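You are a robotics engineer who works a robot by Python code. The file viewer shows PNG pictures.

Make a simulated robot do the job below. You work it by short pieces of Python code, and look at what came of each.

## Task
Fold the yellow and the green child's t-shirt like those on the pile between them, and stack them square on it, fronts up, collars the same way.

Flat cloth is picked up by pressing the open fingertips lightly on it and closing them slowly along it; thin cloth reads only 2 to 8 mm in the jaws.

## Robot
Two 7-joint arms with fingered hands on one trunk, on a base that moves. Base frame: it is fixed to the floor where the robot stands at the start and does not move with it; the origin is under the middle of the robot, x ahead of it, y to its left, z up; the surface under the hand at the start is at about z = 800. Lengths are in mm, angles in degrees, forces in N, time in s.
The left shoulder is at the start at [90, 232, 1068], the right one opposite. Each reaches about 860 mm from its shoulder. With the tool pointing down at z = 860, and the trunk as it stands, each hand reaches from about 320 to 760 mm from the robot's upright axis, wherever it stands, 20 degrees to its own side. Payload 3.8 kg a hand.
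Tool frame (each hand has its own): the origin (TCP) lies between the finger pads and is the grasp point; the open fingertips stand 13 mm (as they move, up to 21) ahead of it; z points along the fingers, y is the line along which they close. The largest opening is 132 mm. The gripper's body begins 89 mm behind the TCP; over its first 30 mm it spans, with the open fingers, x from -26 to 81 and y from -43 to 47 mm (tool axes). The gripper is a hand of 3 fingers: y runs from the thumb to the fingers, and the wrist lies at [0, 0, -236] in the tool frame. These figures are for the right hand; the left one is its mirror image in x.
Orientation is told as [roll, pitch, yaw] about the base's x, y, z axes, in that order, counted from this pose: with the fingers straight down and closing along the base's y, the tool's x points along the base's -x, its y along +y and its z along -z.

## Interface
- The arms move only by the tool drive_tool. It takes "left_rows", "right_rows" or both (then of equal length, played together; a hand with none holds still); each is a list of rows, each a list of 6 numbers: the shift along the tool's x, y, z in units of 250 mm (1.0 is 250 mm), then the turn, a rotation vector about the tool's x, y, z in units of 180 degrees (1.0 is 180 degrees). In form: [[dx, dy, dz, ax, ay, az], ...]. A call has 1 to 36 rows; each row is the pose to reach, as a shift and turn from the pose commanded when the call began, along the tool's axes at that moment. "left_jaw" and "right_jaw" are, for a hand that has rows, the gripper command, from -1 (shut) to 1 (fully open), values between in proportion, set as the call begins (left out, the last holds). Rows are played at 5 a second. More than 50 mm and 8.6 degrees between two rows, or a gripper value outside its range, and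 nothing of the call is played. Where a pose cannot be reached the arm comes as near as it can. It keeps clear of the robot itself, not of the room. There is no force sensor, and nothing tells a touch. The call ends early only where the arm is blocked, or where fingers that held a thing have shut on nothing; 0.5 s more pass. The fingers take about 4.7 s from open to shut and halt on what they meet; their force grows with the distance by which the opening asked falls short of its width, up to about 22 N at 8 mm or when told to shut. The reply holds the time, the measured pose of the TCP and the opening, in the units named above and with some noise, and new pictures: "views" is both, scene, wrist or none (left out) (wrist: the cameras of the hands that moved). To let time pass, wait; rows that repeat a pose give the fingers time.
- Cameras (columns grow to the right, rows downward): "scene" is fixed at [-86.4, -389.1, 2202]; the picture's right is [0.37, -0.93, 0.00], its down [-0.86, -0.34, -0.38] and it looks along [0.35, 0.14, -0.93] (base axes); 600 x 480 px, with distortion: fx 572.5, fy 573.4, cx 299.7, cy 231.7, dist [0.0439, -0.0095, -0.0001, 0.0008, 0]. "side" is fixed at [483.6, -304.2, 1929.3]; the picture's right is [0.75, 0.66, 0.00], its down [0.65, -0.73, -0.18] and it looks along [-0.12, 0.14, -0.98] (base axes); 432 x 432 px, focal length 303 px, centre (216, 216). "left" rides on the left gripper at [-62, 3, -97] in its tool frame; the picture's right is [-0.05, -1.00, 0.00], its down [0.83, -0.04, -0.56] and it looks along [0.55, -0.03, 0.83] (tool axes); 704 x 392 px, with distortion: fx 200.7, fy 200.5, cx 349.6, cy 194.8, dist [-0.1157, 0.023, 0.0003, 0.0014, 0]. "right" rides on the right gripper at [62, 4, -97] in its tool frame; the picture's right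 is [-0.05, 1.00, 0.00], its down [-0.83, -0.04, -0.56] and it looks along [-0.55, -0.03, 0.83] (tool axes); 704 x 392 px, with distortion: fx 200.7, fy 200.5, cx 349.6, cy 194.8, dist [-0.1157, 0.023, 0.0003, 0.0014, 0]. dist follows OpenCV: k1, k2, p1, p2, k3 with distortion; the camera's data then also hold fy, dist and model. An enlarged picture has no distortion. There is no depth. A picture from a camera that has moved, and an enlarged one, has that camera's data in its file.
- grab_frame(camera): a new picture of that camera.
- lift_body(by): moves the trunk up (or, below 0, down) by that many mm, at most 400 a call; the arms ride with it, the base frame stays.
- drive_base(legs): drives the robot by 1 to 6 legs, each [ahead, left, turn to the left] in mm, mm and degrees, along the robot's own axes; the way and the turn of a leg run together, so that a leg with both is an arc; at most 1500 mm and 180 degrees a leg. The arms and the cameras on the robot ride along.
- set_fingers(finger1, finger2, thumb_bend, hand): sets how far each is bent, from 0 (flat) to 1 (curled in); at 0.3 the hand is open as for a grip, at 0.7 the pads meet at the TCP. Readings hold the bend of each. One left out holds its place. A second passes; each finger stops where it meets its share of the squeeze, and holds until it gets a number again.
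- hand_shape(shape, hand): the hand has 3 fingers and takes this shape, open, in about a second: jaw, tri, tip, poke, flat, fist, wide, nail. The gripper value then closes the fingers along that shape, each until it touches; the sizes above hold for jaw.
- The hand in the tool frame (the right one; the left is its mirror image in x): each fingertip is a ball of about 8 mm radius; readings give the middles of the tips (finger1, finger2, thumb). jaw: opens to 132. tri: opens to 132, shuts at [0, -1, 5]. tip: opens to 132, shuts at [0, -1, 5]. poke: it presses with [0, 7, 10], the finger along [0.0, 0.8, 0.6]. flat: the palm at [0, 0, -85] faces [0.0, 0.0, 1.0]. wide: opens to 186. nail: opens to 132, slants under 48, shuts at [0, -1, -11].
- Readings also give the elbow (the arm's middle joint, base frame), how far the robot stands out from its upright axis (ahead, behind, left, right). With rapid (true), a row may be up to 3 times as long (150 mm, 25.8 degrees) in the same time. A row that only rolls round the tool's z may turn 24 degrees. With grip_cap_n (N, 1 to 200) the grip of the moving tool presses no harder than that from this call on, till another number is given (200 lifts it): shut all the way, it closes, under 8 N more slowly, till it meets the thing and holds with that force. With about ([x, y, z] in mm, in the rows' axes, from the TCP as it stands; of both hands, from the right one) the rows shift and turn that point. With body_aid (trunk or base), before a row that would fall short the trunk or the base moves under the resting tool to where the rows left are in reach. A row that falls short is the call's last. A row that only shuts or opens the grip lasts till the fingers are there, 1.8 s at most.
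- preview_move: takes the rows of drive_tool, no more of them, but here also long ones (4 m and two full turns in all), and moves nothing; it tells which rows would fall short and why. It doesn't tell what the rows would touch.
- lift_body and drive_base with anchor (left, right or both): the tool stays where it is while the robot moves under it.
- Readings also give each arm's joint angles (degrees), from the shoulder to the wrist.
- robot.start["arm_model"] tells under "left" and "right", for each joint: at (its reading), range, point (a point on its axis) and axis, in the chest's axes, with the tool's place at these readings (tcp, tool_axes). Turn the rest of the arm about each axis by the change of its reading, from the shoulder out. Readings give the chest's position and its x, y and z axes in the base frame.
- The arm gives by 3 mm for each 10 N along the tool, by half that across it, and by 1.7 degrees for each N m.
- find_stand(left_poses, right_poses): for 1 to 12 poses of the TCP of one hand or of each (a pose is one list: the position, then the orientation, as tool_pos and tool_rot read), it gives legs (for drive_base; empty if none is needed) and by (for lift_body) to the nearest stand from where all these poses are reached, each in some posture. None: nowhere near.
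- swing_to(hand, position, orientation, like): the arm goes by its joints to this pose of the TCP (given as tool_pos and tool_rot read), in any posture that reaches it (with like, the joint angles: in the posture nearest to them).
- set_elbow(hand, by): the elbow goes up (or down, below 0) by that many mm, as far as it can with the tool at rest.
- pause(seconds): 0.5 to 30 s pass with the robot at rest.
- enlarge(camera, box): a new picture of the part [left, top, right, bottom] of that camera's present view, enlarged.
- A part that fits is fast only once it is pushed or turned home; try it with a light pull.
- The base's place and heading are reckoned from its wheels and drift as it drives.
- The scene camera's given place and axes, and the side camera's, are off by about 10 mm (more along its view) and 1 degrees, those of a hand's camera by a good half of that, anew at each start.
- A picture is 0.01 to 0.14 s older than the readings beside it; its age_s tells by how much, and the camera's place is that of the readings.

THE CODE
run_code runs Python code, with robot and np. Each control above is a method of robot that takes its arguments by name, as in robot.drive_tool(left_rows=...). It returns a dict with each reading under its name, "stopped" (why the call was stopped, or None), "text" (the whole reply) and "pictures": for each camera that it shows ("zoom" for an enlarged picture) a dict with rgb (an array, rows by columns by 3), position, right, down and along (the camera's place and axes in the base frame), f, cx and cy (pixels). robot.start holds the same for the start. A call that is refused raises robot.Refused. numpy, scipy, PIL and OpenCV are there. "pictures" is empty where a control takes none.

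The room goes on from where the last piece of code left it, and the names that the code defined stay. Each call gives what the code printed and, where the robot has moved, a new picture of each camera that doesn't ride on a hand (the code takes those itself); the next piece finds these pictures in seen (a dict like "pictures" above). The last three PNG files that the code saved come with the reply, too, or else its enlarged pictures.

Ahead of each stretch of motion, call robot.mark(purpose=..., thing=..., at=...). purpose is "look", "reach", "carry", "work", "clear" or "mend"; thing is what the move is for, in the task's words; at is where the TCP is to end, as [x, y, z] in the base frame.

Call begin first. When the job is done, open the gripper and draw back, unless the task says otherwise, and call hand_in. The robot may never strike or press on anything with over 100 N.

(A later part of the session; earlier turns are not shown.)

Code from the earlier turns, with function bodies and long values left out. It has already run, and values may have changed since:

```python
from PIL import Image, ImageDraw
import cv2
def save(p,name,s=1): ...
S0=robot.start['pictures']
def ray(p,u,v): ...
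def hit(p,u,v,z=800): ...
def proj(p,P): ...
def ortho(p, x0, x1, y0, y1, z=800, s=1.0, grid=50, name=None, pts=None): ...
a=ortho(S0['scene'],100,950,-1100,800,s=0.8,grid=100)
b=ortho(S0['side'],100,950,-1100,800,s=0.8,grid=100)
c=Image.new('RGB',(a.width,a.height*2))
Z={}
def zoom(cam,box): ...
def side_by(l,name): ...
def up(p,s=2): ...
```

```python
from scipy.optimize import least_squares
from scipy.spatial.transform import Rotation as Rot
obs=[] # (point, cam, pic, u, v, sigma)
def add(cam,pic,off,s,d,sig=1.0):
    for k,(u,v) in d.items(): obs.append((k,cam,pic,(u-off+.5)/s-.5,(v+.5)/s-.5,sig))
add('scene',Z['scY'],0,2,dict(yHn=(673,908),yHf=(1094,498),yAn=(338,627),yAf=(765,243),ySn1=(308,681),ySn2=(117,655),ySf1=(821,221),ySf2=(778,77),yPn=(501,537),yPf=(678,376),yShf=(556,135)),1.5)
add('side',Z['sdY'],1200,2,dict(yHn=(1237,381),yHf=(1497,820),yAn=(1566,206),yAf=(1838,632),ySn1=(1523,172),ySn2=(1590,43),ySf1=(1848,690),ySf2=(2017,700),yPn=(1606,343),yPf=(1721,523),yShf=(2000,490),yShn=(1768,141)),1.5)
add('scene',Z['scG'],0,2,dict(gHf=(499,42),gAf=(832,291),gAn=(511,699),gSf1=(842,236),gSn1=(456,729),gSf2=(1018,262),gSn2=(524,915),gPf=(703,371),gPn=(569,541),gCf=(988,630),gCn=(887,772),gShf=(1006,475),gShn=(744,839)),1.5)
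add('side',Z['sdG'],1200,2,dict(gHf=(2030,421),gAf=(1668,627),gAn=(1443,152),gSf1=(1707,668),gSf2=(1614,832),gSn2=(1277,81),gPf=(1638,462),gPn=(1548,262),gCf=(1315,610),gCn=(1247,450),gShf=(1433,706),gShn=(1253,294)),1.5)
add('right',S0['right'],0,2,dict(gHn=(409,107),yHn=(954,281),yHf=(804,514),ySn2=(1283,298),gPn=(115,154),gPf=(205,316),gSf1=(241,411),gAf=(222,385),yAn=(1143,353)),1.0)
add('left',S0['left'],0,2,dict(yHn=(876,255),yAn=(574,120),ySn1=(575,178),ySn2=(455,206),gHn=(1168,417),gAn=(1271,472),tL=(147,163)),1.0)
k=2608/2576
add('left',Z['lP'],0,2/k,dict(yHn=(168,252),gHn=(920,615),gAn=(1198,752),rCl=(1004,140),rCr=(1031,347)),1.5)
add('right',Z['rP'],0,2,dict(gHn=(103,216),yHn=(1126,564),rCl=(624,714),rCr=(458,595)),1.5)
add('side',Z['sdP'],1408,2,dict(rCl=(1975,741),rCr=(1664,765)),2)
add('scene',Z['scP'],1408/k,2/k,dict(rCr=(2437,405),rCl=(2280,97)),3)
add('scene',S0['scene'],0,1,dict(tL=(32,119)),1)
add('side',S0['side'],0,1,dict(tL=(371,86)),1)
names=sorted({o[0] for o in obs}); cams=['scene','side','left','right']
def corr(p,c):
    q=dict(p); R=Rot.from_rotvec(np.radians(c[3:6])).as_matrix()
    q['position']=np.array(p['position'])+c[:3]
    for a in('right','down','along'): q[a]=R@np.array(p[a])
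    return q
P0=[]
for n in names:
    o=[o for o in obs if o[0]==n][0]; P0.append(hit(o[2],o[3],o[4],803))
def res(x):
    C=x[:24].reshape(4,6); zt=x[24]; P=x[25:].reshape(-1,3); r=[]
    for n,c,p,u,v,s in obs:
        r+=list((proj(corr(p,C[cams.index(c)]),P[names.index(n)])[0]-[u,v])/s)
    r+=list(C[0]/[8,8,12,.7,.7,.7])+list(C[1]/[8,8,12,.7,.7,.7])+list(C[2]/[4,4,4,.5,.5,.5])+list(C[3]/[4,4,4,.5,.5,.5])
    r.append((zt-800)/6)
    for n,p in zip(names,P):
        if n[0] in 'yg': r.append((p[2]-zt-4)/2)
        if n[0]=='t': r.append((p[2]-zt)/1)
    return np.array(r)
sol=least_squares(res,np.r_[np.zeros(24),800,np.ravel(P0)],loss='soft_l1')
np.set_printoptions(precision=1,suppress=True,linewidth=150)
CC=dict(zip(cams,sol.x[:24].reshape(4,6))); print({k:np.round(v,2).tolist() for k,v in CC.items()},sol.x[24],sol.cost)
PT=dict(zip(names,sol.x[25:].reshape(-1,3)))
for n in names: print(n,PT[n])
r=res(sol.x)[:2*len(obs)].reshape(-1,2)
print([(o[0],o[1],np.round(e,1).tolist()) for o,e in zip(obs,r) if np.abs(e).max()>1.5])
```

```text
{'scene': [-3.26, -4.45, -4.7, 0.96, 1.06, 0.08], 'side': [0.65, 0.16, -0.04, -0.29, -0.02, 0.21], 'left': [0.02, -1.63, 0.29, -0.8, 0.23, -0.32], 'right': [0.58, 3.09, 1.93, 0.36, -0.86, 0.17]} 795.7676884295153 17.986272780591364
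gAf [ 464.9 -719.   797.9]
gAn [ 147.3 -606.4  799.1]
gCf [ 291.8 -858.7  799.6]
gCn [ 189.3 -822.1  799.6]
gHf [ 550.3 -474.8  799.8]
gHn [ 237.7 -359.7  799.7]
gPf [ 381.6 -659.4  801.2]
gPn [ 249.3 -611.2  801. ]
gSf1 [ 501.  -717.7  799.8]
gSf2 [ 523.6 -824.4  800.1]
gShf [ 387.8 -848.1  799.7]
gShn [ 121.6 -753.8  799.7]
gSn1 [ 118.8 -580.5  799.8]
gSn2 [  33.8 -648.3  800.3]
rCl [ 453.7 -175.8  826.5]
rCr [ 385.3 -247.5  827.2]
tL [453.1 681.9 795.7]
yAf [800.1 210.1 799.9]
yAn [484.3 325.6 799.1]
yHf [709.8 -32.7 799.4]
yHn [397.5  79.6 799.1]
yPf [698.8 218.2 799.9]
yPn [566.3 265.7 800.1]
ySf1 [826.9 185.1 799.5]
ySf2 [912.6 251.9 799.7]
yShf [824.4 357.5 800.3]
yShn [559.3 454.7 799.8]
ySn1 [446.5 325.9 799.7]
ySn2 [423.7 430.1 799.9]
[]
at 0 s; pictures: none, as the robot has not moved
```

```python
def cc(p,cam): return corr(p,CC[cam])
# table edges
sc=cc(S0['scene'],'scene'); sd=cc(S0['side'],'side')
for nm,p,uv in [('near',sd,(371,86)),('near',sd,(0,274)),('near',sc,(32,119)),('near',sc,(445,479)),('far',sc,(215,0)),('far',sc,(599,272)),('far',sd,(431,224)),('far',sd,(72,431)),('rightend',sc,(599,425)),('rightend',sc,(568,479)),('leftend',sc,(175,0))]:
    print(nm,hit(p,*uv,796))
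def ortho2(p,org,ang,a0,a1,b0,b1,z=799,s=1.0,grid=50,name=None,pts=None):
    # frame: a = ahead (ang), b = left
    ea=np.array([np.cos(np.radians(ang)),np.sin(np.radians(ang))]); eb=np.array([-ea[1],ea[0]])
    H=int((a1-a0)*s);W=int((b1-b0)*s)
    bb,aa=np.meshgrid(b1-(np.arange(W)+.5)/s, a1-(np.arange(H)+.5)/s)
    xy=np.array(org)[:2]+aa.ravel()[:,None]*ea+bb.ravel()[:,None]*eb
    uv=proj(p,np.c_[xy,np.full(len(xy),z)]).astype(np.float32)
    im=cv2.remap(p['rgb'],uv[:,0].reshape(H,W),uv[:,1].reshape(H,W),cv2.INTER_CUBIC)
    im=Image.fromarray(im); d=ImageDraw.Draw(im,'RGBA')
    if grid:
        for x in range(int(np.ceil(a0/grid))*grid,int(a1),grid):
            d.line([(0,(a1-x)*s),(W,(a1-x)*s)],fill=(0,0,255,45)); d.text((2,(a1-x)*s),str(x),fill=(0,0,160,255))
        for y in range(int(np.ceil(b0/grid))*grid,int(b1),grid):
            d.line([((b1-y)*s,0),((b1-y)*s,H)],fill=(0,0,255,45)); d.text(((b1-y)*s+2,2),str(y),fill=(0,0,160,255))
    if pts is not None:
        for q in pts:
            u,v=(b1-q[1])*s,(a1-q[0])*s
            d.ellipse([u-3,v-3,u+3,v+3],outline=(255,0,255,255))
    if name: im.save(name)
    return im
TA=-19.7
def vstack(l,name):
    c=Image.new('RGB',(max(i.width for i in l),sum(i.height for i in l))); y=0
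    for i in l: c.paste(i,(0,y)); y+=i.height
    c.save(name); return c
vstack([ortho2(sc,(0,0),TA,100,900,-950,900,s=1,grid=100),ortho2(sd,(0,0),TA,100,900,-950,900,s=1,grid=100)],'o.png')
ea=np.array([np.cos(np.radians(TA)),np.sin(np.radians(TA))]); eb=np.array([-ea[1],ea[0]])
def toT(p): return np.array([p[:2]@ea,p[:2]@eb,*p[2:]])
def frT(p): return np.array([*(p[0]*ea+p[1]*eb),*p[2:]])
for n in names: print(n,toT(PT[n]))
```

```text
near [456.3 679.6 796. ]
near [-105.  -843.3  796. ]
near [452. 682. 796.]
near [ -18.6 -678.3  796. ]
far [1032.3  375.   796. ]
far [ 582.4 -896.3  796. ]
far [968.9 366.4 796. ]
far [  472.4 -1023.9   796. ]
rightend [ 221.  -965.6  796. ]
rightend [  83.8 -925.2  796. ]
leftend [987.4 491.7 796. ]
gAf [ 680.1 -520.2  797.9]
gAn [ 343.1 -521.2  799.1]
gCf [ 564.2 -710.1  799.6]
gCn [ 455.4 -710.1  799.6]
gHf [ 678.2 -261.5  799.8]
gHn [ 345.1 -258.5  799.7]
gPf [ 581.5 -492.2  801.2]
gPn [ 440.7 -491.4  801. ]
gSf1 [ 713.6 -506.8  799.8]
gSf2 [ 770.9 -599.6  800.1]
gShf [ 651.  -667.8  799.7]
gShn [ 368.6 -668.7  799.7]
gSn1 [ 307.5 -506.4  799.8]
gSn2 [ 250.4 -598.9  800.3]
rCl [486.4 -12.5 826.5]
rCr [ 446.2 -103.1  827.2]
tL [196.7 794.8 795.7]
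yAf [682.4 467.5 799.9]
yAn [346.1 469.8 799.1]
yHf [679.2 208.5 799.4]
yHn [347.4 208.9 799.1]
yPf [584.4 441.  799.9]
yPn [443.6 441.1 800.1]
ySf1 [716.1 453.  799.5]
ySf2 [774.3 544.8 799.7]
yShf [655.6 614.5 800.3]
yShn [373.3 616.7 799.8]
ySn1 [310.5 457.3 799.7]
ySn2 [253.9 547.7 799.9]
at 0 s; pictures: o.png
```

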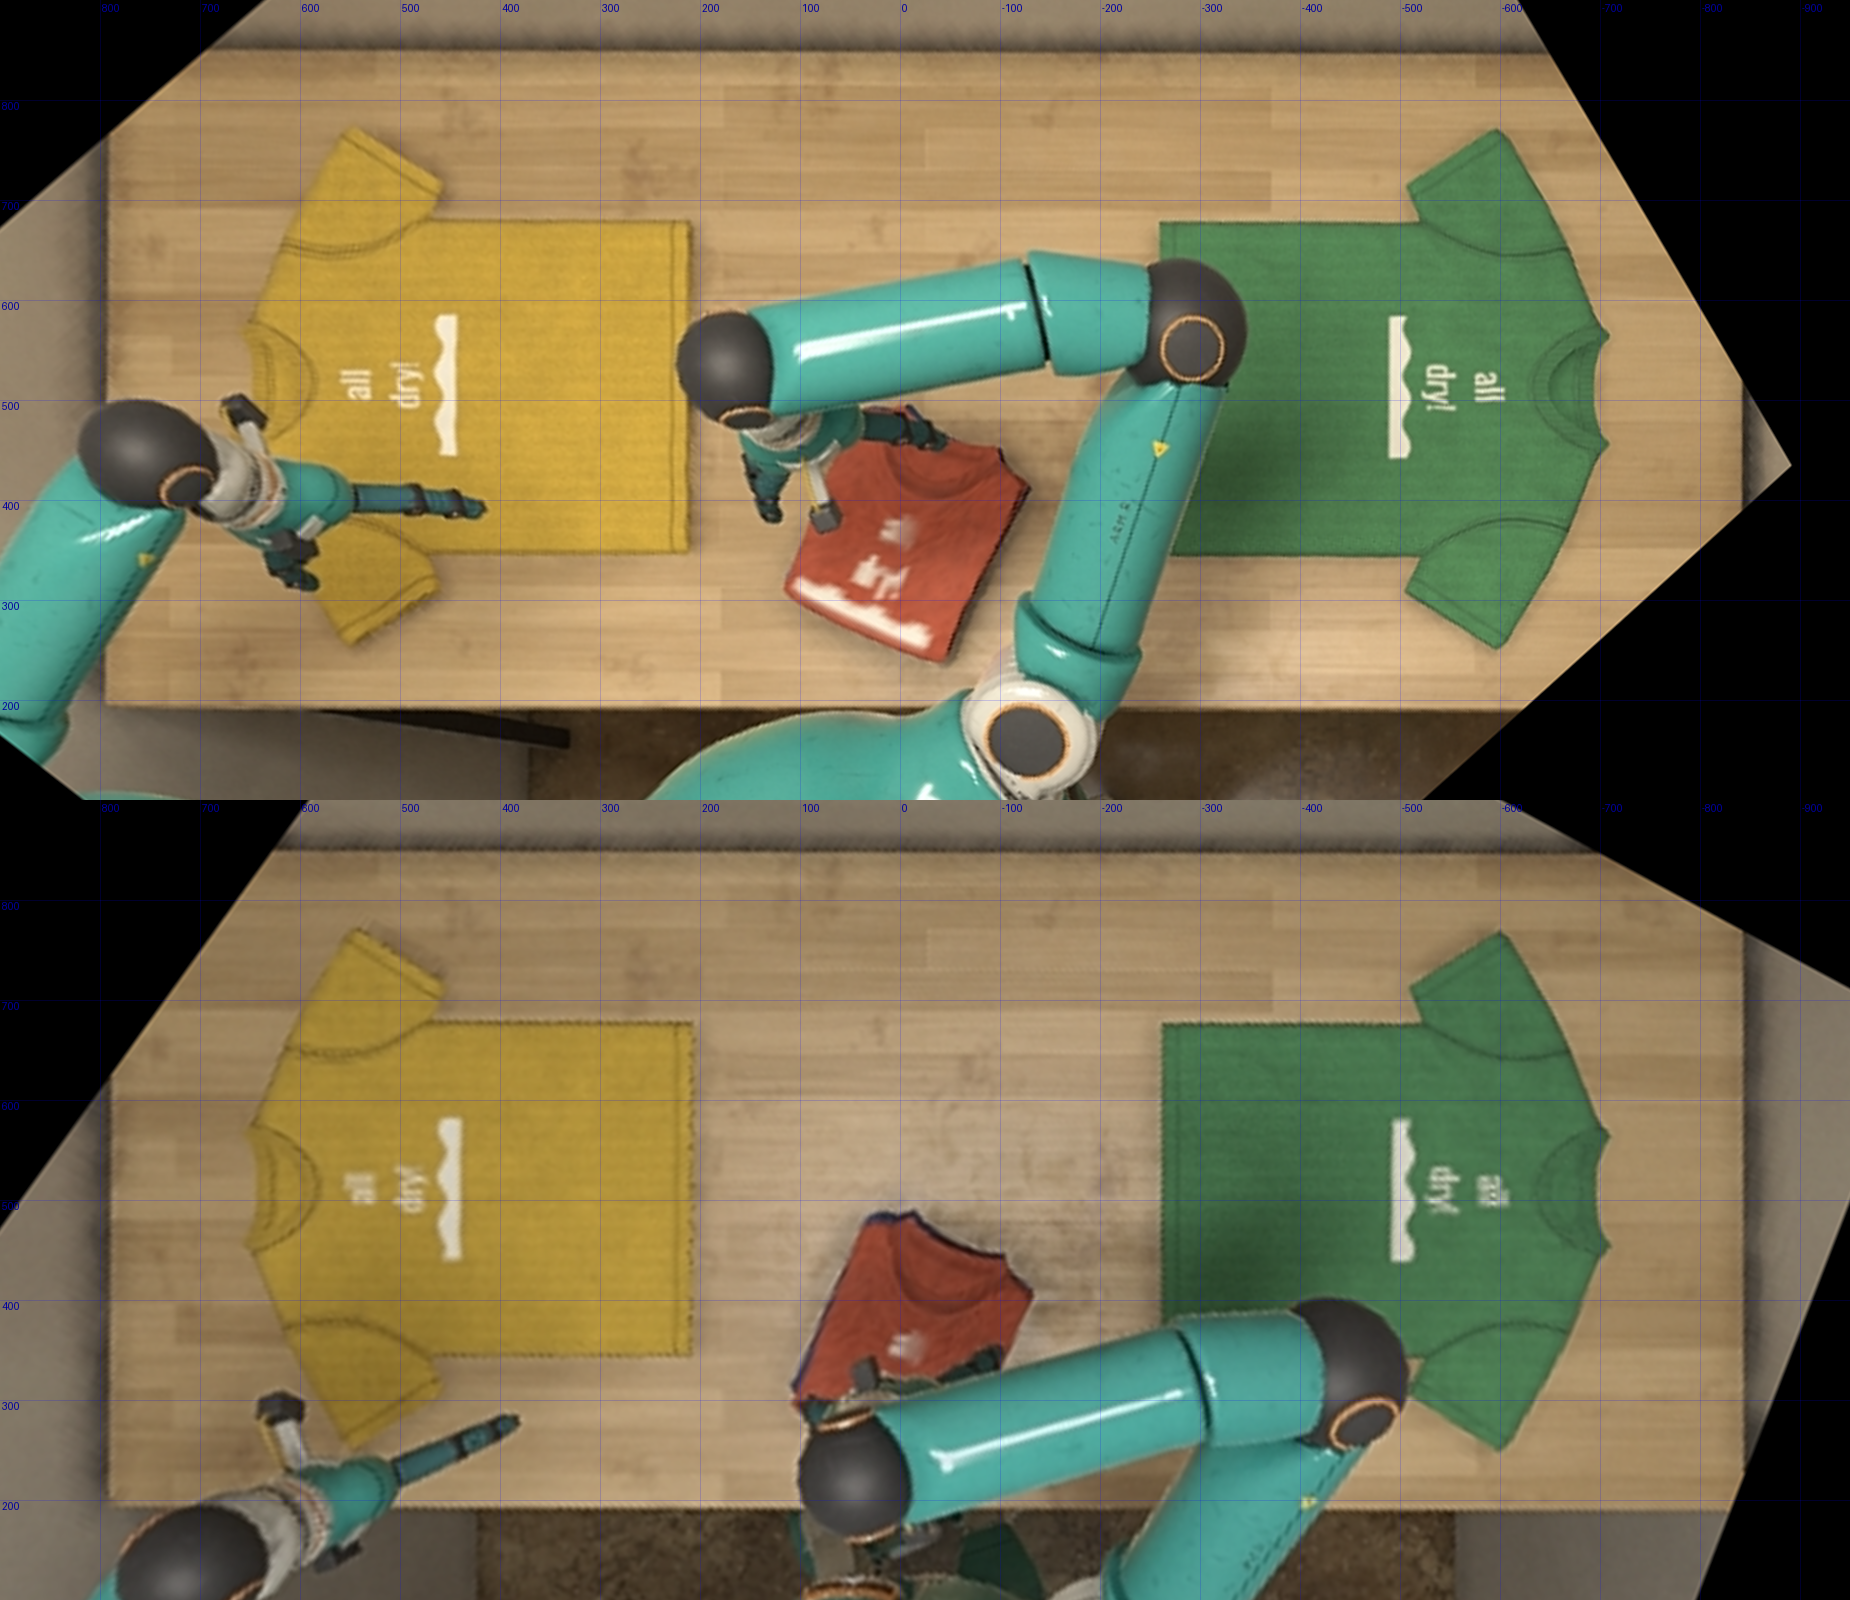

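View /workdir/runs/start0/o.png

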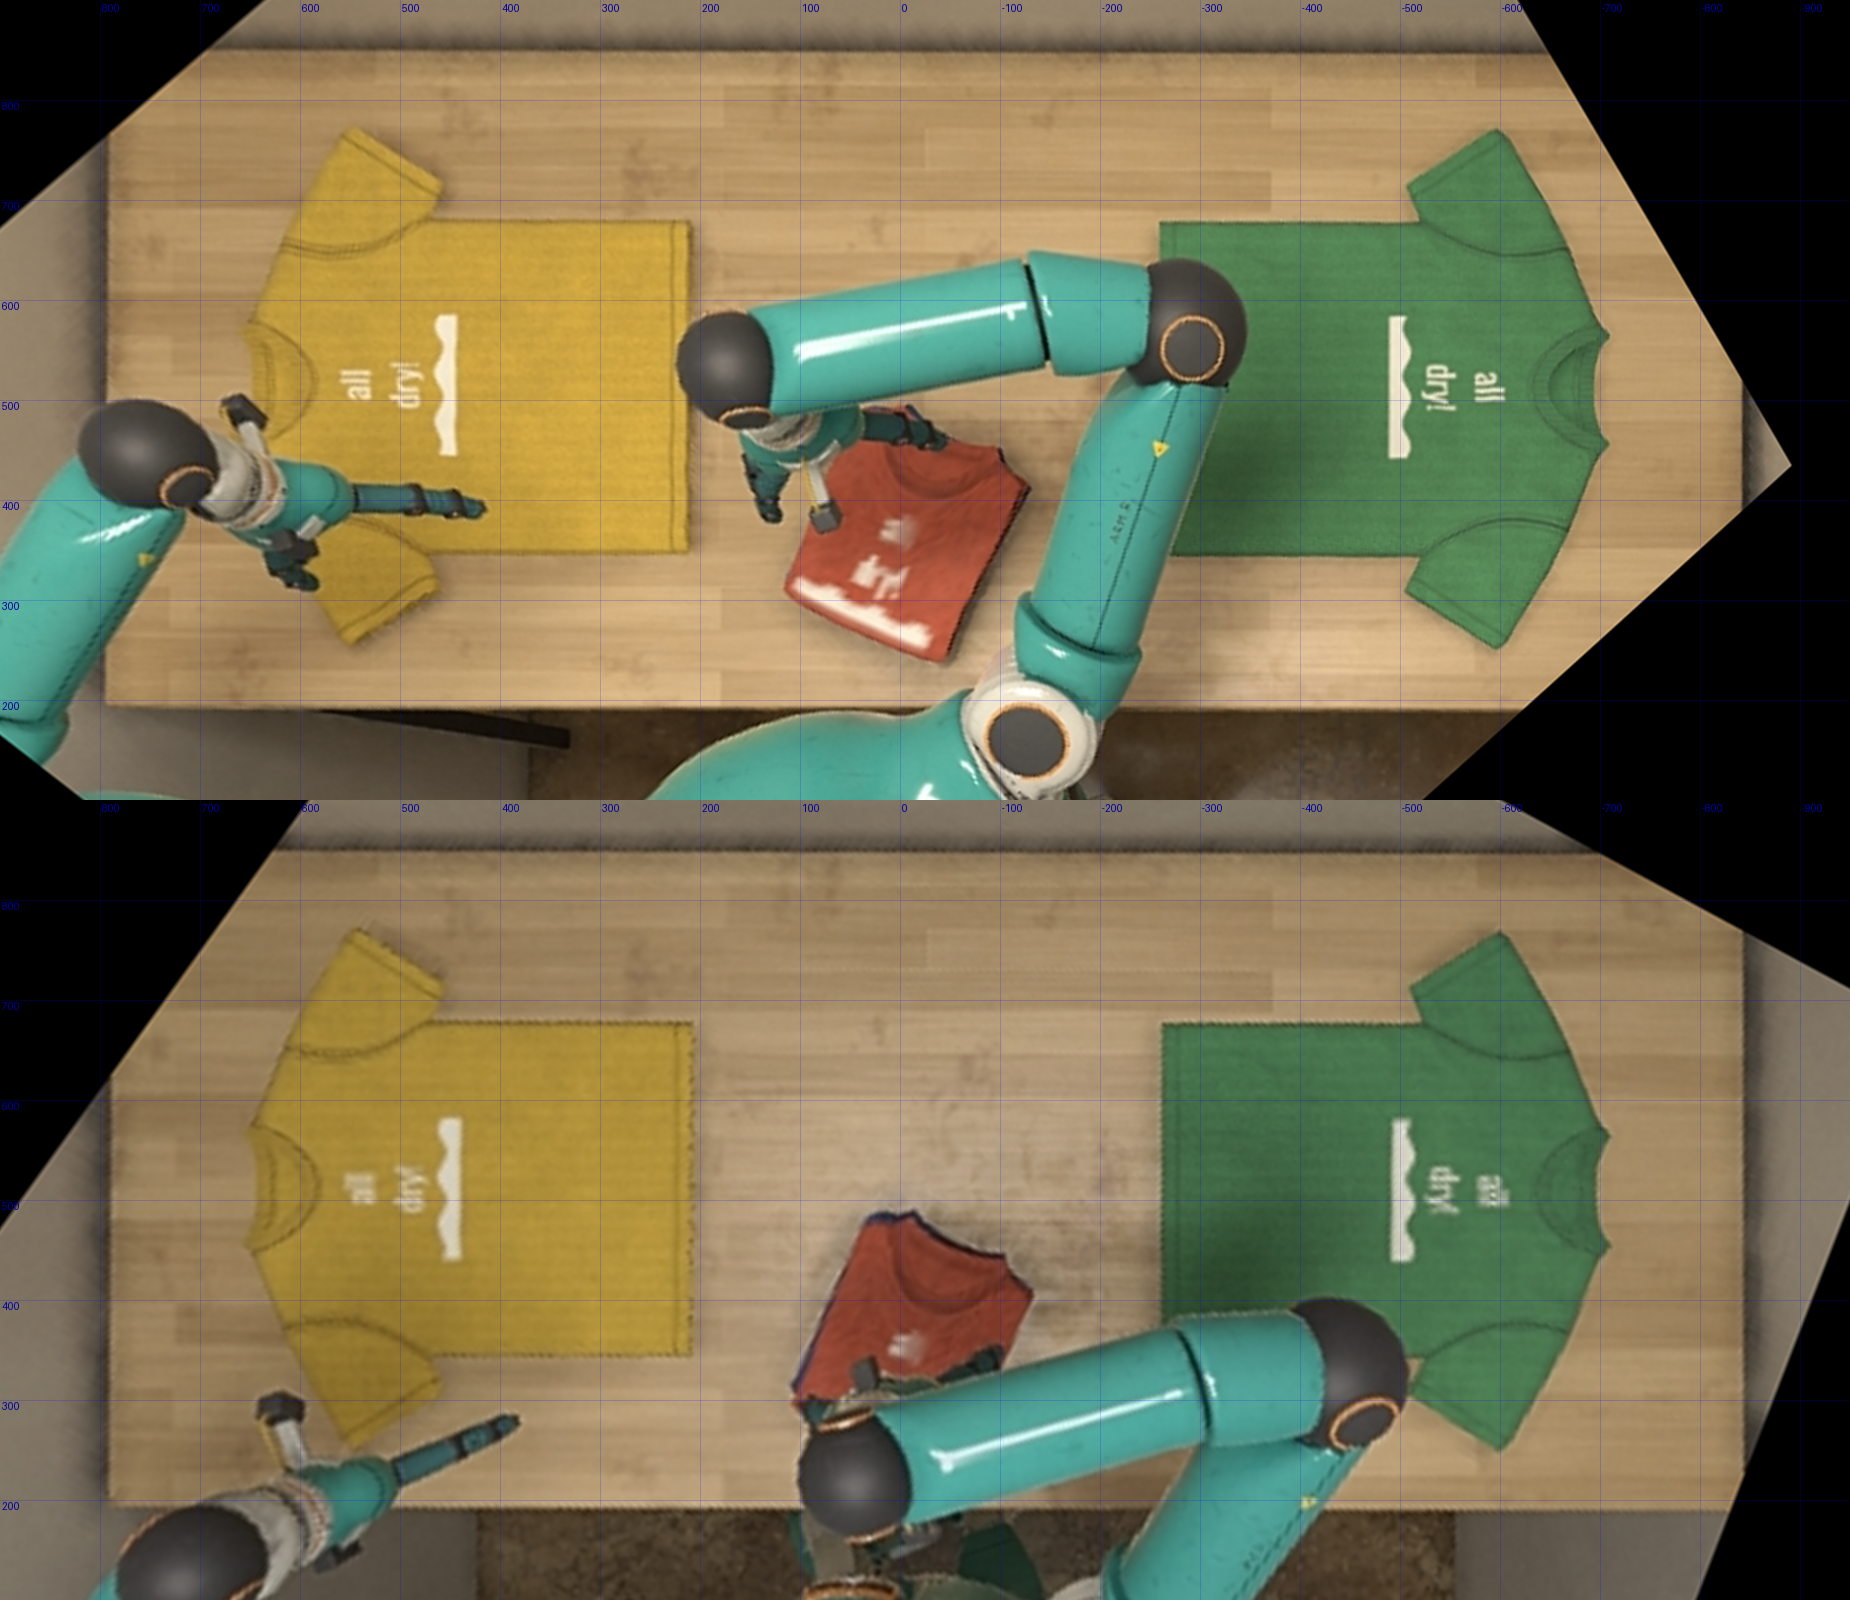

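```python
import time
Z['sdA']=zoom('side',[0,0,432,260])
for nm,p,uv in [('floor',sd,(21,133)),('floor',sd,(243,33)),('floor',sd,(291,124)),('floor',sd,(68,240)),('floor',sd,(70,112)),('leg',sc,(132,226)),('wallbase',sc,(0,330)),('wallbase',sc,(120,222))]:
    print(nm,toT(hit(p,*uv,0)))
a=ortho2(cc(Z['rP'],'right'),(0,0),TA,200,540,-180,160,z=826,s=2.5,grid=20)
b=ortho2(cc(Z['scP'],'scene'),(0,0),TA,200,540,-180,160,z=826,s=2.5,grid=20)
c=ortho2(cc(Z['sdP'],'side'),(0,0),TA,200,540,-180,160,z=826,s=2.5,grid=20)
side_by([a,b,c],'o.png')
up(S0['side'],3).save('a.png')
```

```text
floor [-897.4 -855.1    0. ]
floor [-851.1  858.5    0. ]
floor [-72.9 797.1   0. ]
floor [ -69.6 -865.1    0. ]
floor [-880.3 -498.4    0. ]
leg [223.1 752.4   0. ]
wallbase [-405.3  813.8    0. ]
wallbase [202.4 803.5   0. ]
at 0 s; pictures: a.png
```

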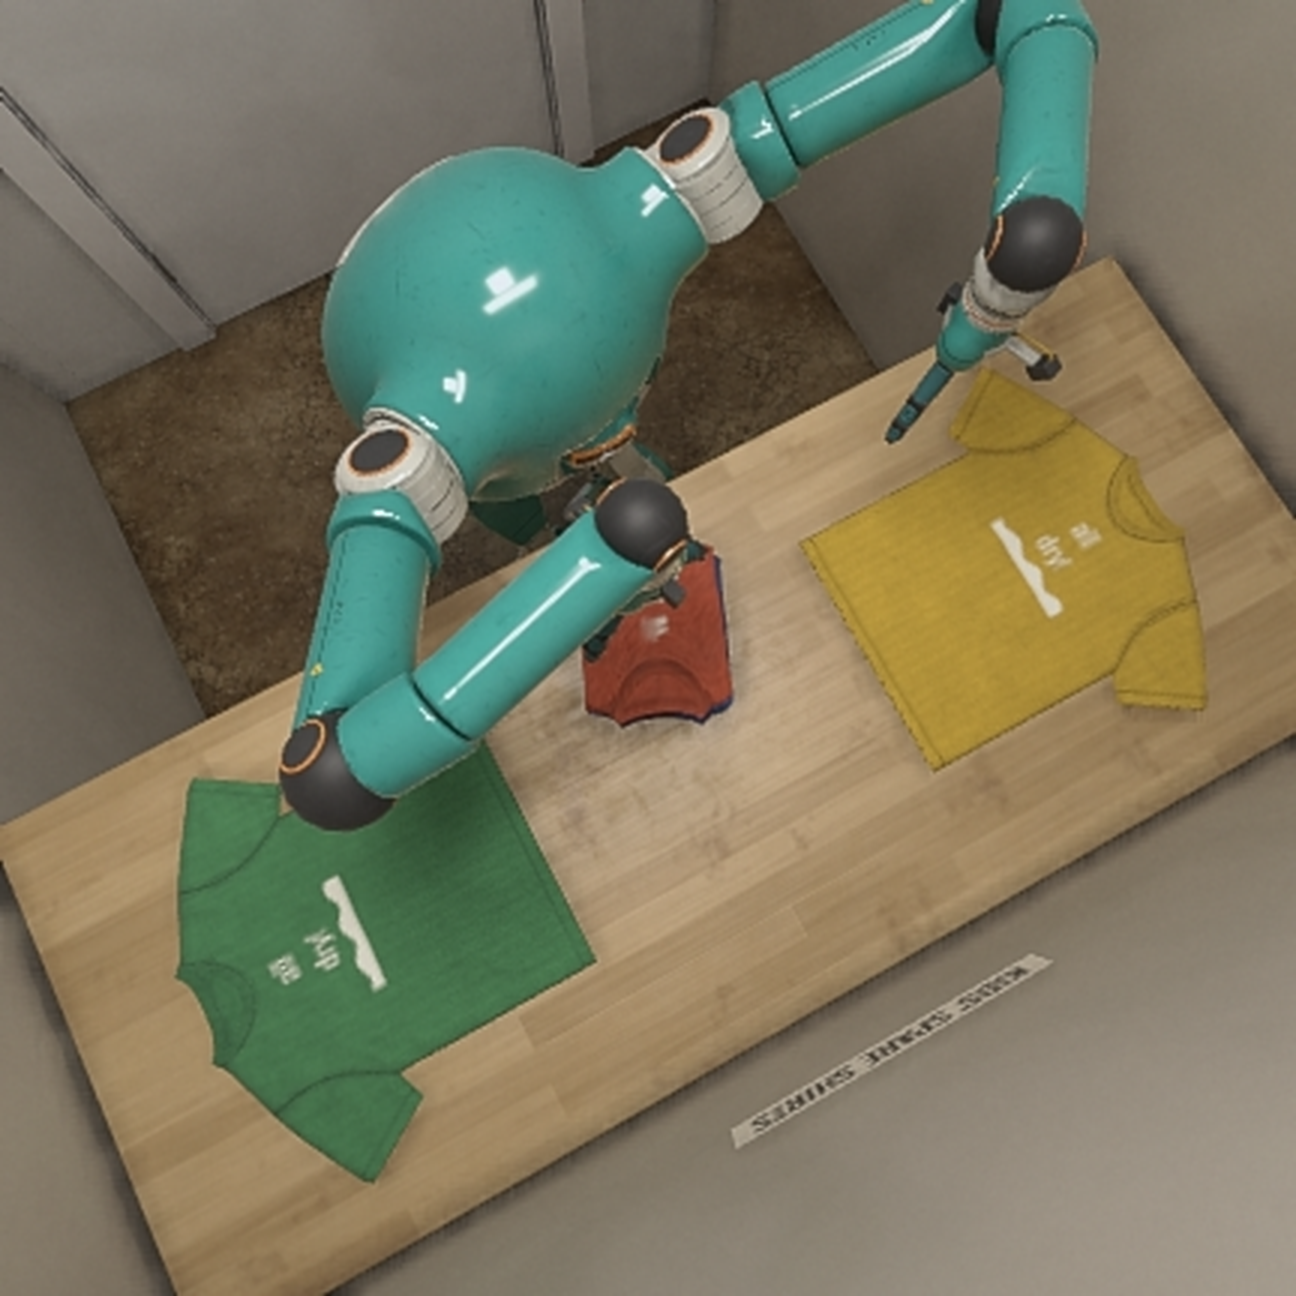

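View /workdir/runs/start0/o.png

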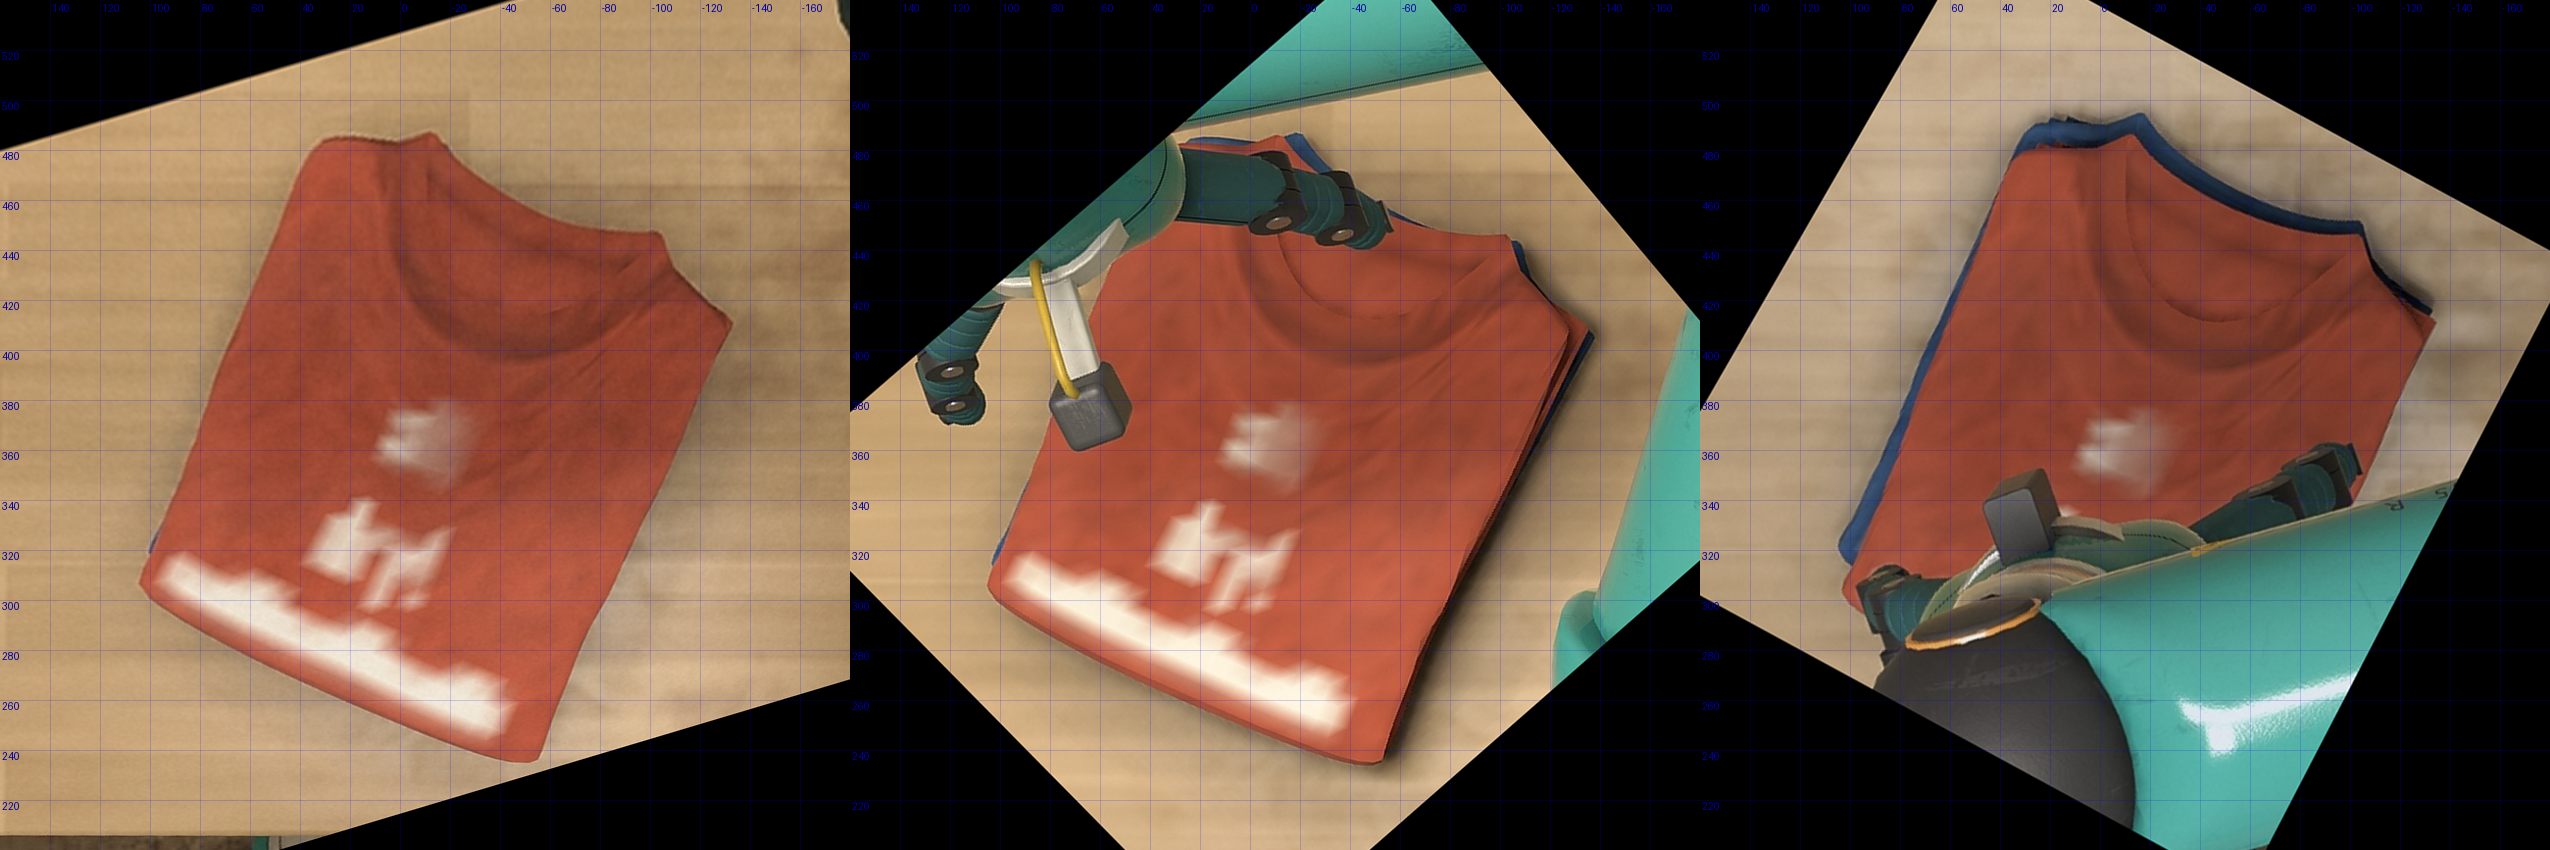

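```python
r=robot.grab_frame(camera='scene'); print(r['text']); print(CC)
print(robot.preview_move(left_rows=[[0,0,0.5,0,0,0]])['text'])
```

```text
taken
{'scene': array([-3.3, -4.4, -4.7,  1. ,  1.1,  0.1]), 'side': array([ 0.6,  0.2, -0. , -0.3, -0. ,  0.2]), 'left': array([ 0. , -1.6,  0.3, -0.8,  0.2, -0.3]), 'right': array([ 0.6,  3.1,  1.9,  0.4, -0.9,  0.2])}
every row is in reach
left fingertips at the last pose, as now bent (base frame): [[430.0, 310.0, 907.0], [406.0, 310.0, 907.0], [419.0, 161.0, 908.0]]
at 0 s; pictures: scene, side
```

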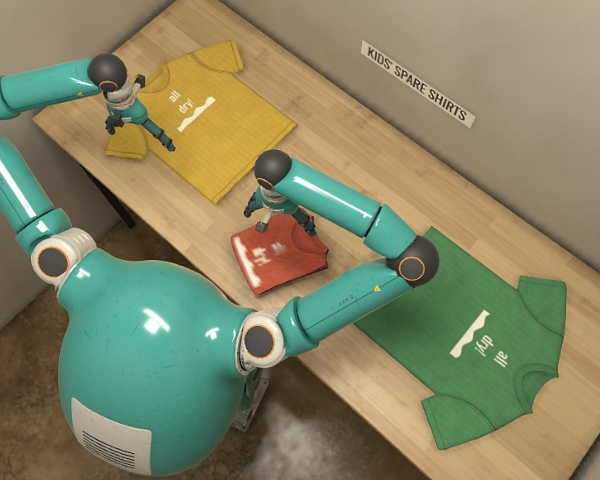

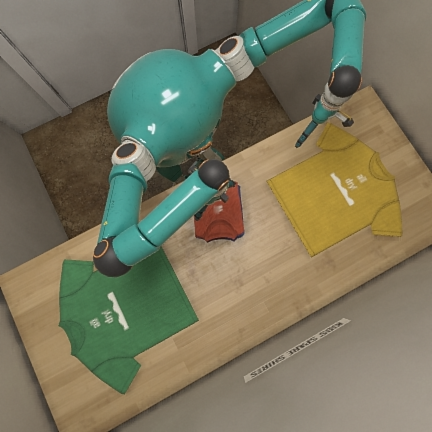

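```python
from scipy.spatial.transform import Slerp
R0=np.diag([-1.,1,-1])
def Rrpy(r): return Rot.from_euler('xyz',r,degrees=True).as_matrix()@R0
def rpy(R): return Rot.from_matrix(R@R0).as_euler('xyz',degrees=True)
def Rz(a): return Rot.from_euler('z',a,degrees=True).as_matrix()
def Rax(ax,a): ax=np.array(ax,float); return Rot.from_rotvec(ax/np.linalg.norm(ax)*np.radians(a)).as_matrix()
ST=robot.start
CMD={h:(np.array(ST[h+'_tool_pos'],float),np.eye(3)@R0) for h in('left','right')}
def row(h,p,R,base=None):
    p0,Rb=base or CMD[h]
    return list(Rb.T@(np.array(p)-p0)/250)+list(Rot.from_matrix(Rb.T@R).as_rotvec()/np.pi)
def prev(L=None,Rr=None):
    kw={}
    if L: kw['left_rows']=[row('left',*x) for x in L]
    if Rr: kw['right_rows']=[row('right',*x) for x in Rr]
    try: r=robot.preview_move(**kw); return r['text']
    except robot.Refused as e: return 'REFUSED '+str(e)
print(r.keys())
# half fold in robot frame: strip centre c, heading h of collar->hem
def halfposes(c,h,w=65,n=6,yawoff=90,out=0):
    e=np.array([np.cos(np.radians(h)),np.sin(np.radians(h)),0]); l=np.array([-e[1],e[0],0])
    L=[];Rr=[]
    for k,t in enumerate([-1]+list(np.linspace(0,1,n))):
        if t<0: p=np.array([*c,880])-195*e
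        else: p=np.array([*c,810])-195*np.cos(np.pi*t)*e+[0,0,150*np.sin(np.pi*t)]
        R=Rz(h+yawoff)@R0
        L.append((p+w*l,Rax(e,-out)@R)); Rr.append((p-w*l,Rax(e,out)@R))
    return L,Rr
for h,c in [(0,(520,0)),(-30,(500,0)),(-45,(500,0)),(-60,(500,0)),(-75,(480,0))]:
    t0=time.time(); print(h,c,prev(*halfposes(c,h)),round(time.time()-t0,1)); print()
```

```text
dict_keys(['stopped', 'text', 'taken', 'pictures'])
0 (520, 0) left hand would fall short: row 7 (row 7: the arm is stretched; short by 59.0 mm and 0.0 degrees; no clear posture reaches the last pose from here; it does with the base 100.0 mm ahead and 0.0 to the left; it does with the tool turned by [0.0, -30.0, 0.0] degrees about the base axes; with body_aid the robot looks for a place from which the rows are in reach)
right hand would fall short: row 7 (row 7: the arm is stretched; short by 59.0 mm and 0.0 degrees; no clear posture reaches the last pose from here; it does with the base 100.0 mm ahead and 0.0 to the left; it does with the tool turned by [0.0, -30.0, 0.0] degrees about the base axes; with body_aid the robot looks for a place from which the rows are in reach)
left fingertips at the last pose, as now bent (base frame): [[642.0, 79.0, 804.0], [642.0, 55.0, 804.0], [791.0, 68.0, 805.0]]
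right fingertips at the last pose, as now bent (base frame): [[640.0, -79.0, 802.0], [640.0, -55.0, 802.0], [789.0, -68.0, 802.0]] 0.5

-30 (500, 0) left hand would fall short: row 6, 7 (row 6: the arm is stretched; short by 16.0 mm and 0.0 degrees; no clear posture reaches the last pose from here; it does with the base 100.0 mm ahead and 0.0 to the left; it does with the tool turned by [-15.0, -26.0, 0.0] degrees about the base axes; with body_aid the robot looks for a place from which the rows are in reach)
left fingertips at the last pose, as now bent (base frame): [[644.0, 8.0, 804.0], [633.0, -12.0, 804.0], [768.0, -76.0, 805.0]]
right fingertips at the last pose, as now bent (base frame): [[565.0, -129.0, 803.0], [577.0, -108.0, 803.0], [699.0, -194.0, 803.0]] 0.2

-45 (500, 0) left hand would fall short: row 6, 7 (row 6: the arm is stretched; short by 26.0 mm and 0.0 degrees; no clear posture reaches the last pose from here; it does with the base 71.0 mm ahead and -71.0 to the left and the trunk moved by -150.0; it does with the tool turned by [-21.0, -21.0, 0.0] degrees about the base axes; with body_aid the robot looks for a place from which the rows are in reach)
left fingertips at the last pose, as now bent (base frame): [[641.0, -29.0, 804.0], [625.0, -46.0, 804.0], [739.0, -142.0, 805.0]]
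right fingertips at the last pose, as now bent (base frame): [[529.0, -142.0, 803.0], [546.0, -125.0, 803.0], [643.0, -239.0, 804.0]] 0.2

-60 (500, 0) left hand would fall short: row 6, 7 (row 6: the arm is stretched; short by 30.0 mm and 0.0 degrees; no clear posture reaches the last pose from here; it does with the base 71.0 mm ahead and -71.0 to the left; it does with the tool turned by [-26.0, -15.0, 0.0] degrees about the base axes; with body_aid the robot looks for a place from which the rows are in reach)
left fingertips at the last pose, as now bent (base frame): [[629.0, -64.0, 804.0], [608.0, -76.0, 804.0], [694.0, -199.0, 805.0]]
right fingertips at the last pose, as now bent (base frame): [[492.0, -145.0, 804.0], [513.0, -133.0, 803.0], [576.0, -268.0, 804.0]] 0.2

-75 (480, 0) left hand would fall short: row 7 (row 7: the arm is stretched; short by 72.0 mm and 0.0 degrees; no clear posture reaches the last pose from here; it does with the base 100.0 mm ahead and 0.0 to the left; it does with the tool turned by [-29.0, -8.0, 0.0] degrees about the base axes; with body_aid the robot looks for a place from which the rows are in reach)
left fingertips at the last pose, as now bent (base frame): [[588.0, -95.0, 804.0], [565.0, -101.0, 804.0], [616.0, -242.0, 805.0]]
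right fingertips at the last pose, as now bent (base frame): [[435.0, -138.0, 804.0], [459.0, -132.0, 804.0], [485.0, -279.0, 805.0]] 0.2
at 0 s; pictures: scene, side
```

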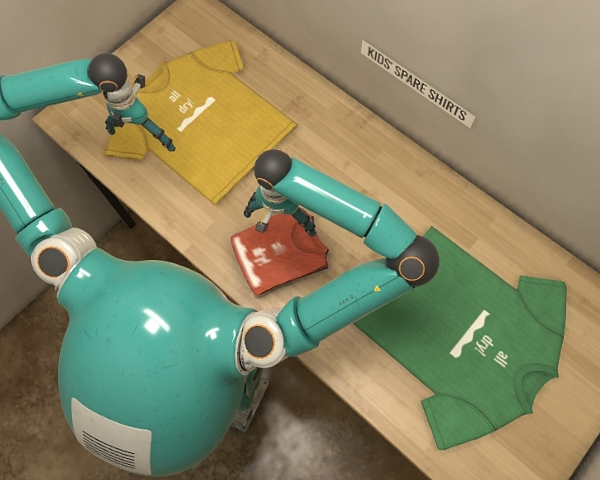

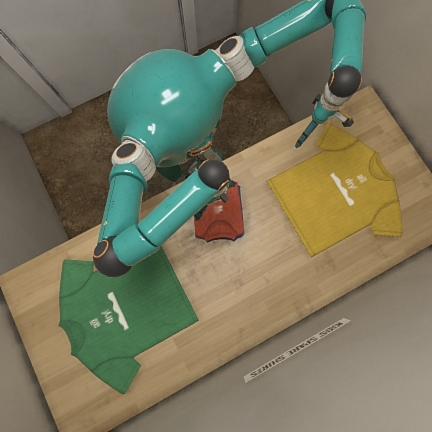

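```python
H=('left','right')
TF=dict(ang=TA,off=np.zeros(3))   # table frame -> told frame
def Tp(p): return Rz(TF['ang'])@np.array(p,float)+TF['off']
def Tinv(p): return Rz(-TF['ang'])@(np.array(p,float)-TF['off'])
def TR(yaw,tilt=0,tdir=0,tilt2=0,tdir2=0):
    # fingers lean by tilt toward table heading tdir
    def lean(t,d): return Rax([np.sin(np.radians(d)),-np.cos(np.radians(d)),0],t)
    return Rz(TF['ang'])@lean(tilt2,tdir2)@lean(tilt,tdir)@Rz(yaw)@R0
LAST=ST
def meas(r,h): return np.array(r[h+'_tool_pos'],float),Rrpy(r[h+'_tool_rot'])
def blend(A,B,w):
    return A[0]*(1-w)+B[0]*w, Rot.from_rotvec(w*Rot.from_matrix(B[1]@A[1].T).as_rotvec()).as_matrix()@A[1]
def show(r):
    x,y,hd=r['robot x, y, heading']
    print('t',r['time_s'],'stopped',r['stopped'],'| base T',Tinv([x,y,0])[:2],round(hd-TF['ang'],1),'chest',r['chest position'],'trunk',r['trunk travel left (down, up)'],'out',r['stands out'])
    for h in H:
        p,R=meas(r,h); e=Rot.from_matrix(R@CMD[h][1].T).as_rotvec()*180/np.pi
        print(' ',h,'T',Tinv(p),'err',Rz(-TF['ang'])@(p-CMD[h][0]),e,'w',r[h+'_grip_width'],'elbowT',Tinv(r[h+'_elbow']),'q',np.round(r[h+'_joint angles']).astype(int).tolist())
        print('     tips',r[h+'_fingertips'],r[h+'_bend'])
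def goto_base(a,b,h):
    global LAST
    x,y,hd=LAST['robot x, y, heading']; tgt=Tp([a,b,0]); th=h+TF['ang']-hd
    d=Rz(-hd)@(tgt-[x,y,0]); d[2]=0
    if ARC and abs(th)>0.01:
        t=np.radians(th); d=Rz(-th/2)@d*(t/2)/np.sin(t/2)
    r=robot.drive_base(legs=[[float(d[0]),float(d[1]),float(th)]])
    x2,y2,hd2=r['robot x, y, heading']
    for k in H:
        p,R=CMD[k]; M=Rz(hd2-hd)
        CMD[k]=blend((M@(p-[x,y,0])+[x2,y2,0],M@R),meas(r,k),0.5)
    LAST=r; show(r); return r
ARC=True
robot.mark(purpose='reach',thing='yellow t-shirt',at=Tp([598,615,900]).tolist())
r=goto_base(10,190,5); print(r['text'])
```

```text
t 2.4 stopped None | base T [  9.8 186.4] 5.1 chest [116.4, 158.6, 1050.8] trunk [-352.0, 130.0] out [500.0, 280.0, 540.0, 500.0]
  left T [ 405.5  457.7 1037. ] err [-1.1 -1.8  0.1] [0.1 0.  0.2] w 131.8 elbowT [ 215.6  679.4 1211.9] q [151, 87, -91, 114, -58, 99, -30]
     tips [[-12.2, 74.0, 5.2], [11.7, 74.3, 5.1], [0.4, -75.5, 4.8]] [0.3, 0.3, 0.3]
  right T [ 360.1   62.2 1037.5] err [-0.5 -1.9  0.1] [-0.   0.3 -0.1] w 131.8 elbowT [ 334.6 -228.5 1219.2] q [146, 78, -74, 126, 129, -97, -6]
     tips [[11.8, 74.7, 4.7], [-11.5, 73.4, 5.2], [-0.4, -75.2, 3.8]] [0.3, 0.3, 0.3]
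time_s: 2.4
left_tool_pos: [536.0, 294.2, 1037.0]
left_tool_rot: [0.1, 0.1, -14.1]
left_grip_width: 131.8
left_shape: jaw
left_bend: [0.3, 0.3, 0.3]
left_fingertips: [[-12.2, 74.0, 5.2], [11.7, 74.3, 5.1], [0.4, -75.5, 4.8]]
left_joint angles: [150.8, 86.7, -91.3, 114.1, -58.0, 98.9, -30.1]
left_elbow: [432.0, 567.0, 1211.9]
right_tool_pos: [360.0, -62.8, 1037.5]
right_tool_rot: [-0.2, 0.5, -14.8]
right_grip_width: 131.8
right_shape: jaw
right_bend: [0.3, 0.3, 0.3]
right_fingertips: [[11.8, 74.7, 4.7], [-11.5, 73.4, 5.2], [-0.4, -75.2, 3.8]]
right_joint angles: [145.6, 78.0, -73.9, 126.5, 129.4, -97.3, -5.8]
right_elbow: [238.0, -327.9, 1219.2]
trunk travel left (down, up): [-352.0, 130.0]
robot x, y, heading: [72.1, 172.2, -14.6]
stands out: [500.0, 280.0, 540.0, 500.0]
chest position: [116.4, 158.6, 1050.8]
chest axes: [[0.8474, -0.2186, -0.4838], [0.25, 0.9682, 0.0005], [0.4684, -0.1214, 0.8752]]
at 2 s; pictures: scene, side
```

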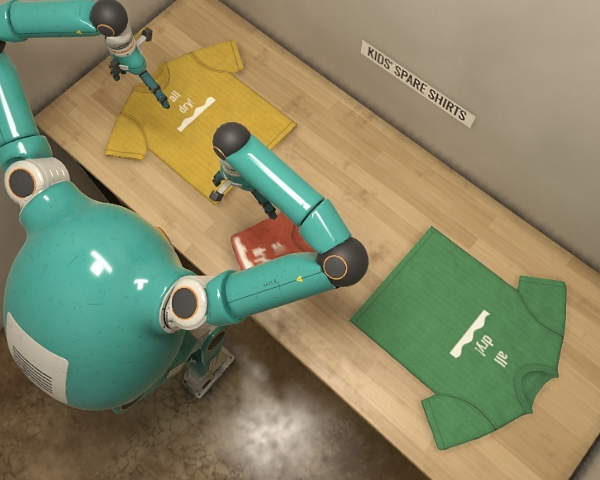

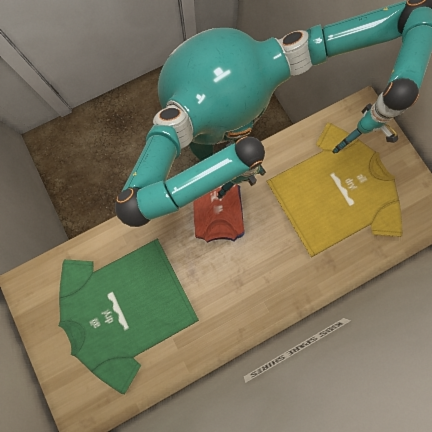

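```python
from scipy.interpolate import PchipInterpolator
def jaw(w): return float(np.clip(-1+2*w/132,-1,1))
def path(h,wps,n,ease=True,knots=None):
    P=[CMD[h][0]]+[np.array(w[0],float) for w in wps]; Rs=[CMD[h][1]]+[w[1] for w in wps]
    if knots is None:
        d=[max(np.linalg.norm(P[i+1]-P[i]),4*np.degrees(Rot.from_matrix(Rs[i+1]@Rs[i].T).magnitude()),1e-3) for i in range(len(wps))]
        knots=np.cumsum(d)/sum(d)
    k=np.r_[0,knots]; k[-1]=1
    t=np.arange(1,n+1)/n
    if ease: t=t-0.6*np.sin(2*np.pi*t)/(2*np.pi)
    t=np.clip(t,0,1)
    pos=PchipInterpolator(k,np.array(P))(t); rr=Slerp(k,Rot.from_matrix(Rs))(t).as_matrix()
    return list(zip(pos,rr))
def steps(h,L):
    Q=[CMD[h]]+list(L)
    return round(max(np.linalg.norm(Q[i+1][0]-Q[i][0]) for i in range(len(L))),1), round(max(np.degrees(Rot.from_matrix(Q[i+1][1]@Q[i][1].T).magnitude()) for i in range(len(L))),1)
def play(L=None,Rr=None,wl=None,wr=None,views='wrist',sync=0.0,quiet=False,**kw):
    global LAST,PIC
    for h,X,w in(('left',L,wl),('right',Rr,wr)):
        if X:
            kw[h+'_rows']=[[float(v) for v in row(h,*x)] for x in X]
            if w is not None: kw[h+'_jaw']=jaw(w)
    r=robot.drive_tool(views=views,**kw)
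    for h,X in(('left',L),('right',Rr)):
        if X: CMD[h]=(np.array(X[-1][0],float),X[-1][1])
    LAST=r; PIC=r['pictures']
    if not quiet or r['stopped']: show(r)
    if r['stopped']: print(r['text'])
    for h,X in(('left',L),('right',Rr)):
        if X and (sync or r['stopped']): CMD[h]=blend(CMD[h],meas(r,h),1.0 if r['stopped'] else sync)
    return r
seqL=[(Tp([598,615,890]),TR(90)),(Tp([598,615,812]),TR(90)),(Tp([620,600,990]),TR(90,20)),(Tp([690,560,1160]),TR(90,40)),(Tp([520,560,990]),TR(90,20)),(Tp([340,560,815]),TR(90,10))]
seqR=[(p+Rz(TF['ang'])@[0,-385,0],R) for p,R in seqL]
print(prev(seqL,seqR))
L=path('left',[seqL[0]],16); Rr=path('right',[seqR[0]],16); print(steps('left',L),steps('right',Rr))
```

```text
every row is in reach
left fingertips at the last pose, as now bent (base frame): [[443.0, 447.0, 797.0], [435.0, 424.0, 797.0], [577.0, 387.0, 824.0]]
right fingertips at the last pose, as now bent (base frame): [[305.0, 62.0, 797.0], [314.0, 84.0, 797.0], [447.0, 24.0, 824.0]]
(np.float64(28.4), np.float64(8.4)) (np.float64(32.2), np.float64(8.4))
at 2 s; pictures: scene, side
```

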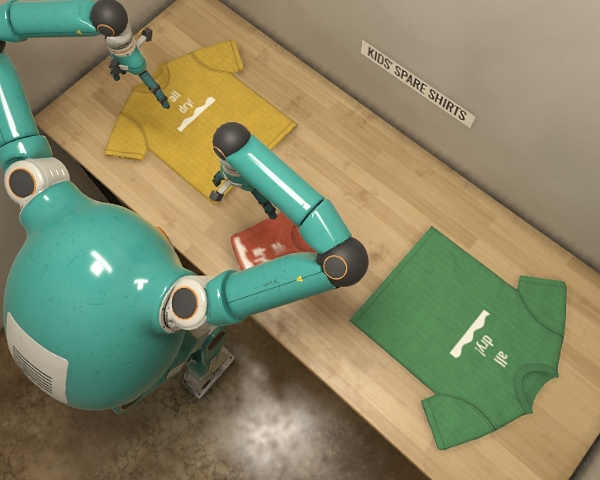

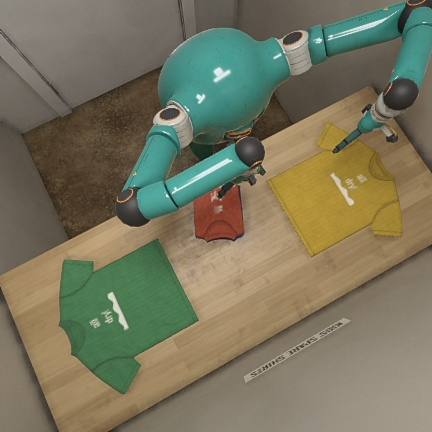

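```python
PICS={}
PICS['y0l']=robot.grab_frame(camera='left')['pictures']['left']; PICS['y0r']=robot.grab_frame(camera='right')['pictures']['right']
robot.mark(purpose='reach',thing='yellow t-shirt',at=Tp([598,615,815]).tolist())
L=path('left',[(Tp([598,615,880]),TR(90))],17); Rr=path('right',[(Tp([598,230,880]),TR(90))],17)
r=play(L,Rr,46,46)
PICS['y1l']=robot.grab_frame(camera='left')['pictures']['left']; PICS['y1r']=robot.grab_frame(camera='right')['pictures']['right']
vstack([up(PICS['y1l']),up(PICS['y1r'])],'w.png')
```

```text
t 6.3 stopped None | base T [  9.9 186.8] 5.1 chest [117.0, 159.7, 1051.4] trunk [-352.0, 130.0] out [690.0, 280.0, 510.0, 320.0]
  left T [596.1 614.9 879.3] err [-1.9 -0.1 -0.7] [0.1 0.1 0.5] w 45.0 elbowT [ 301.5  647.5 1149.1] q [129, 72, -106, 67, -67, 82, 12]
     tips [[-11.4, 30.4, 5.3], [11.7, 30.9, 5.1], [0.1, -31.4, 3.7]] [0.56, 0.56, 0.56]
  right T [596.7 227.9 878.2] err [-1.3 -2.1 -1.8] [-0.1  0.5 -0. ] w 46.4 elbowT [ 445.3  -27.6 1104. ] q [124, 36, -79, 68, 98, -92, -115]
     tips [[12.1, 30.8, 5.6], [-12.3, 31.0, 4.7], [0.4, -32.2, 3.7]] [0.56, 0.56, 0.56]
at 6 s; pictures: scene, side, w.png
```

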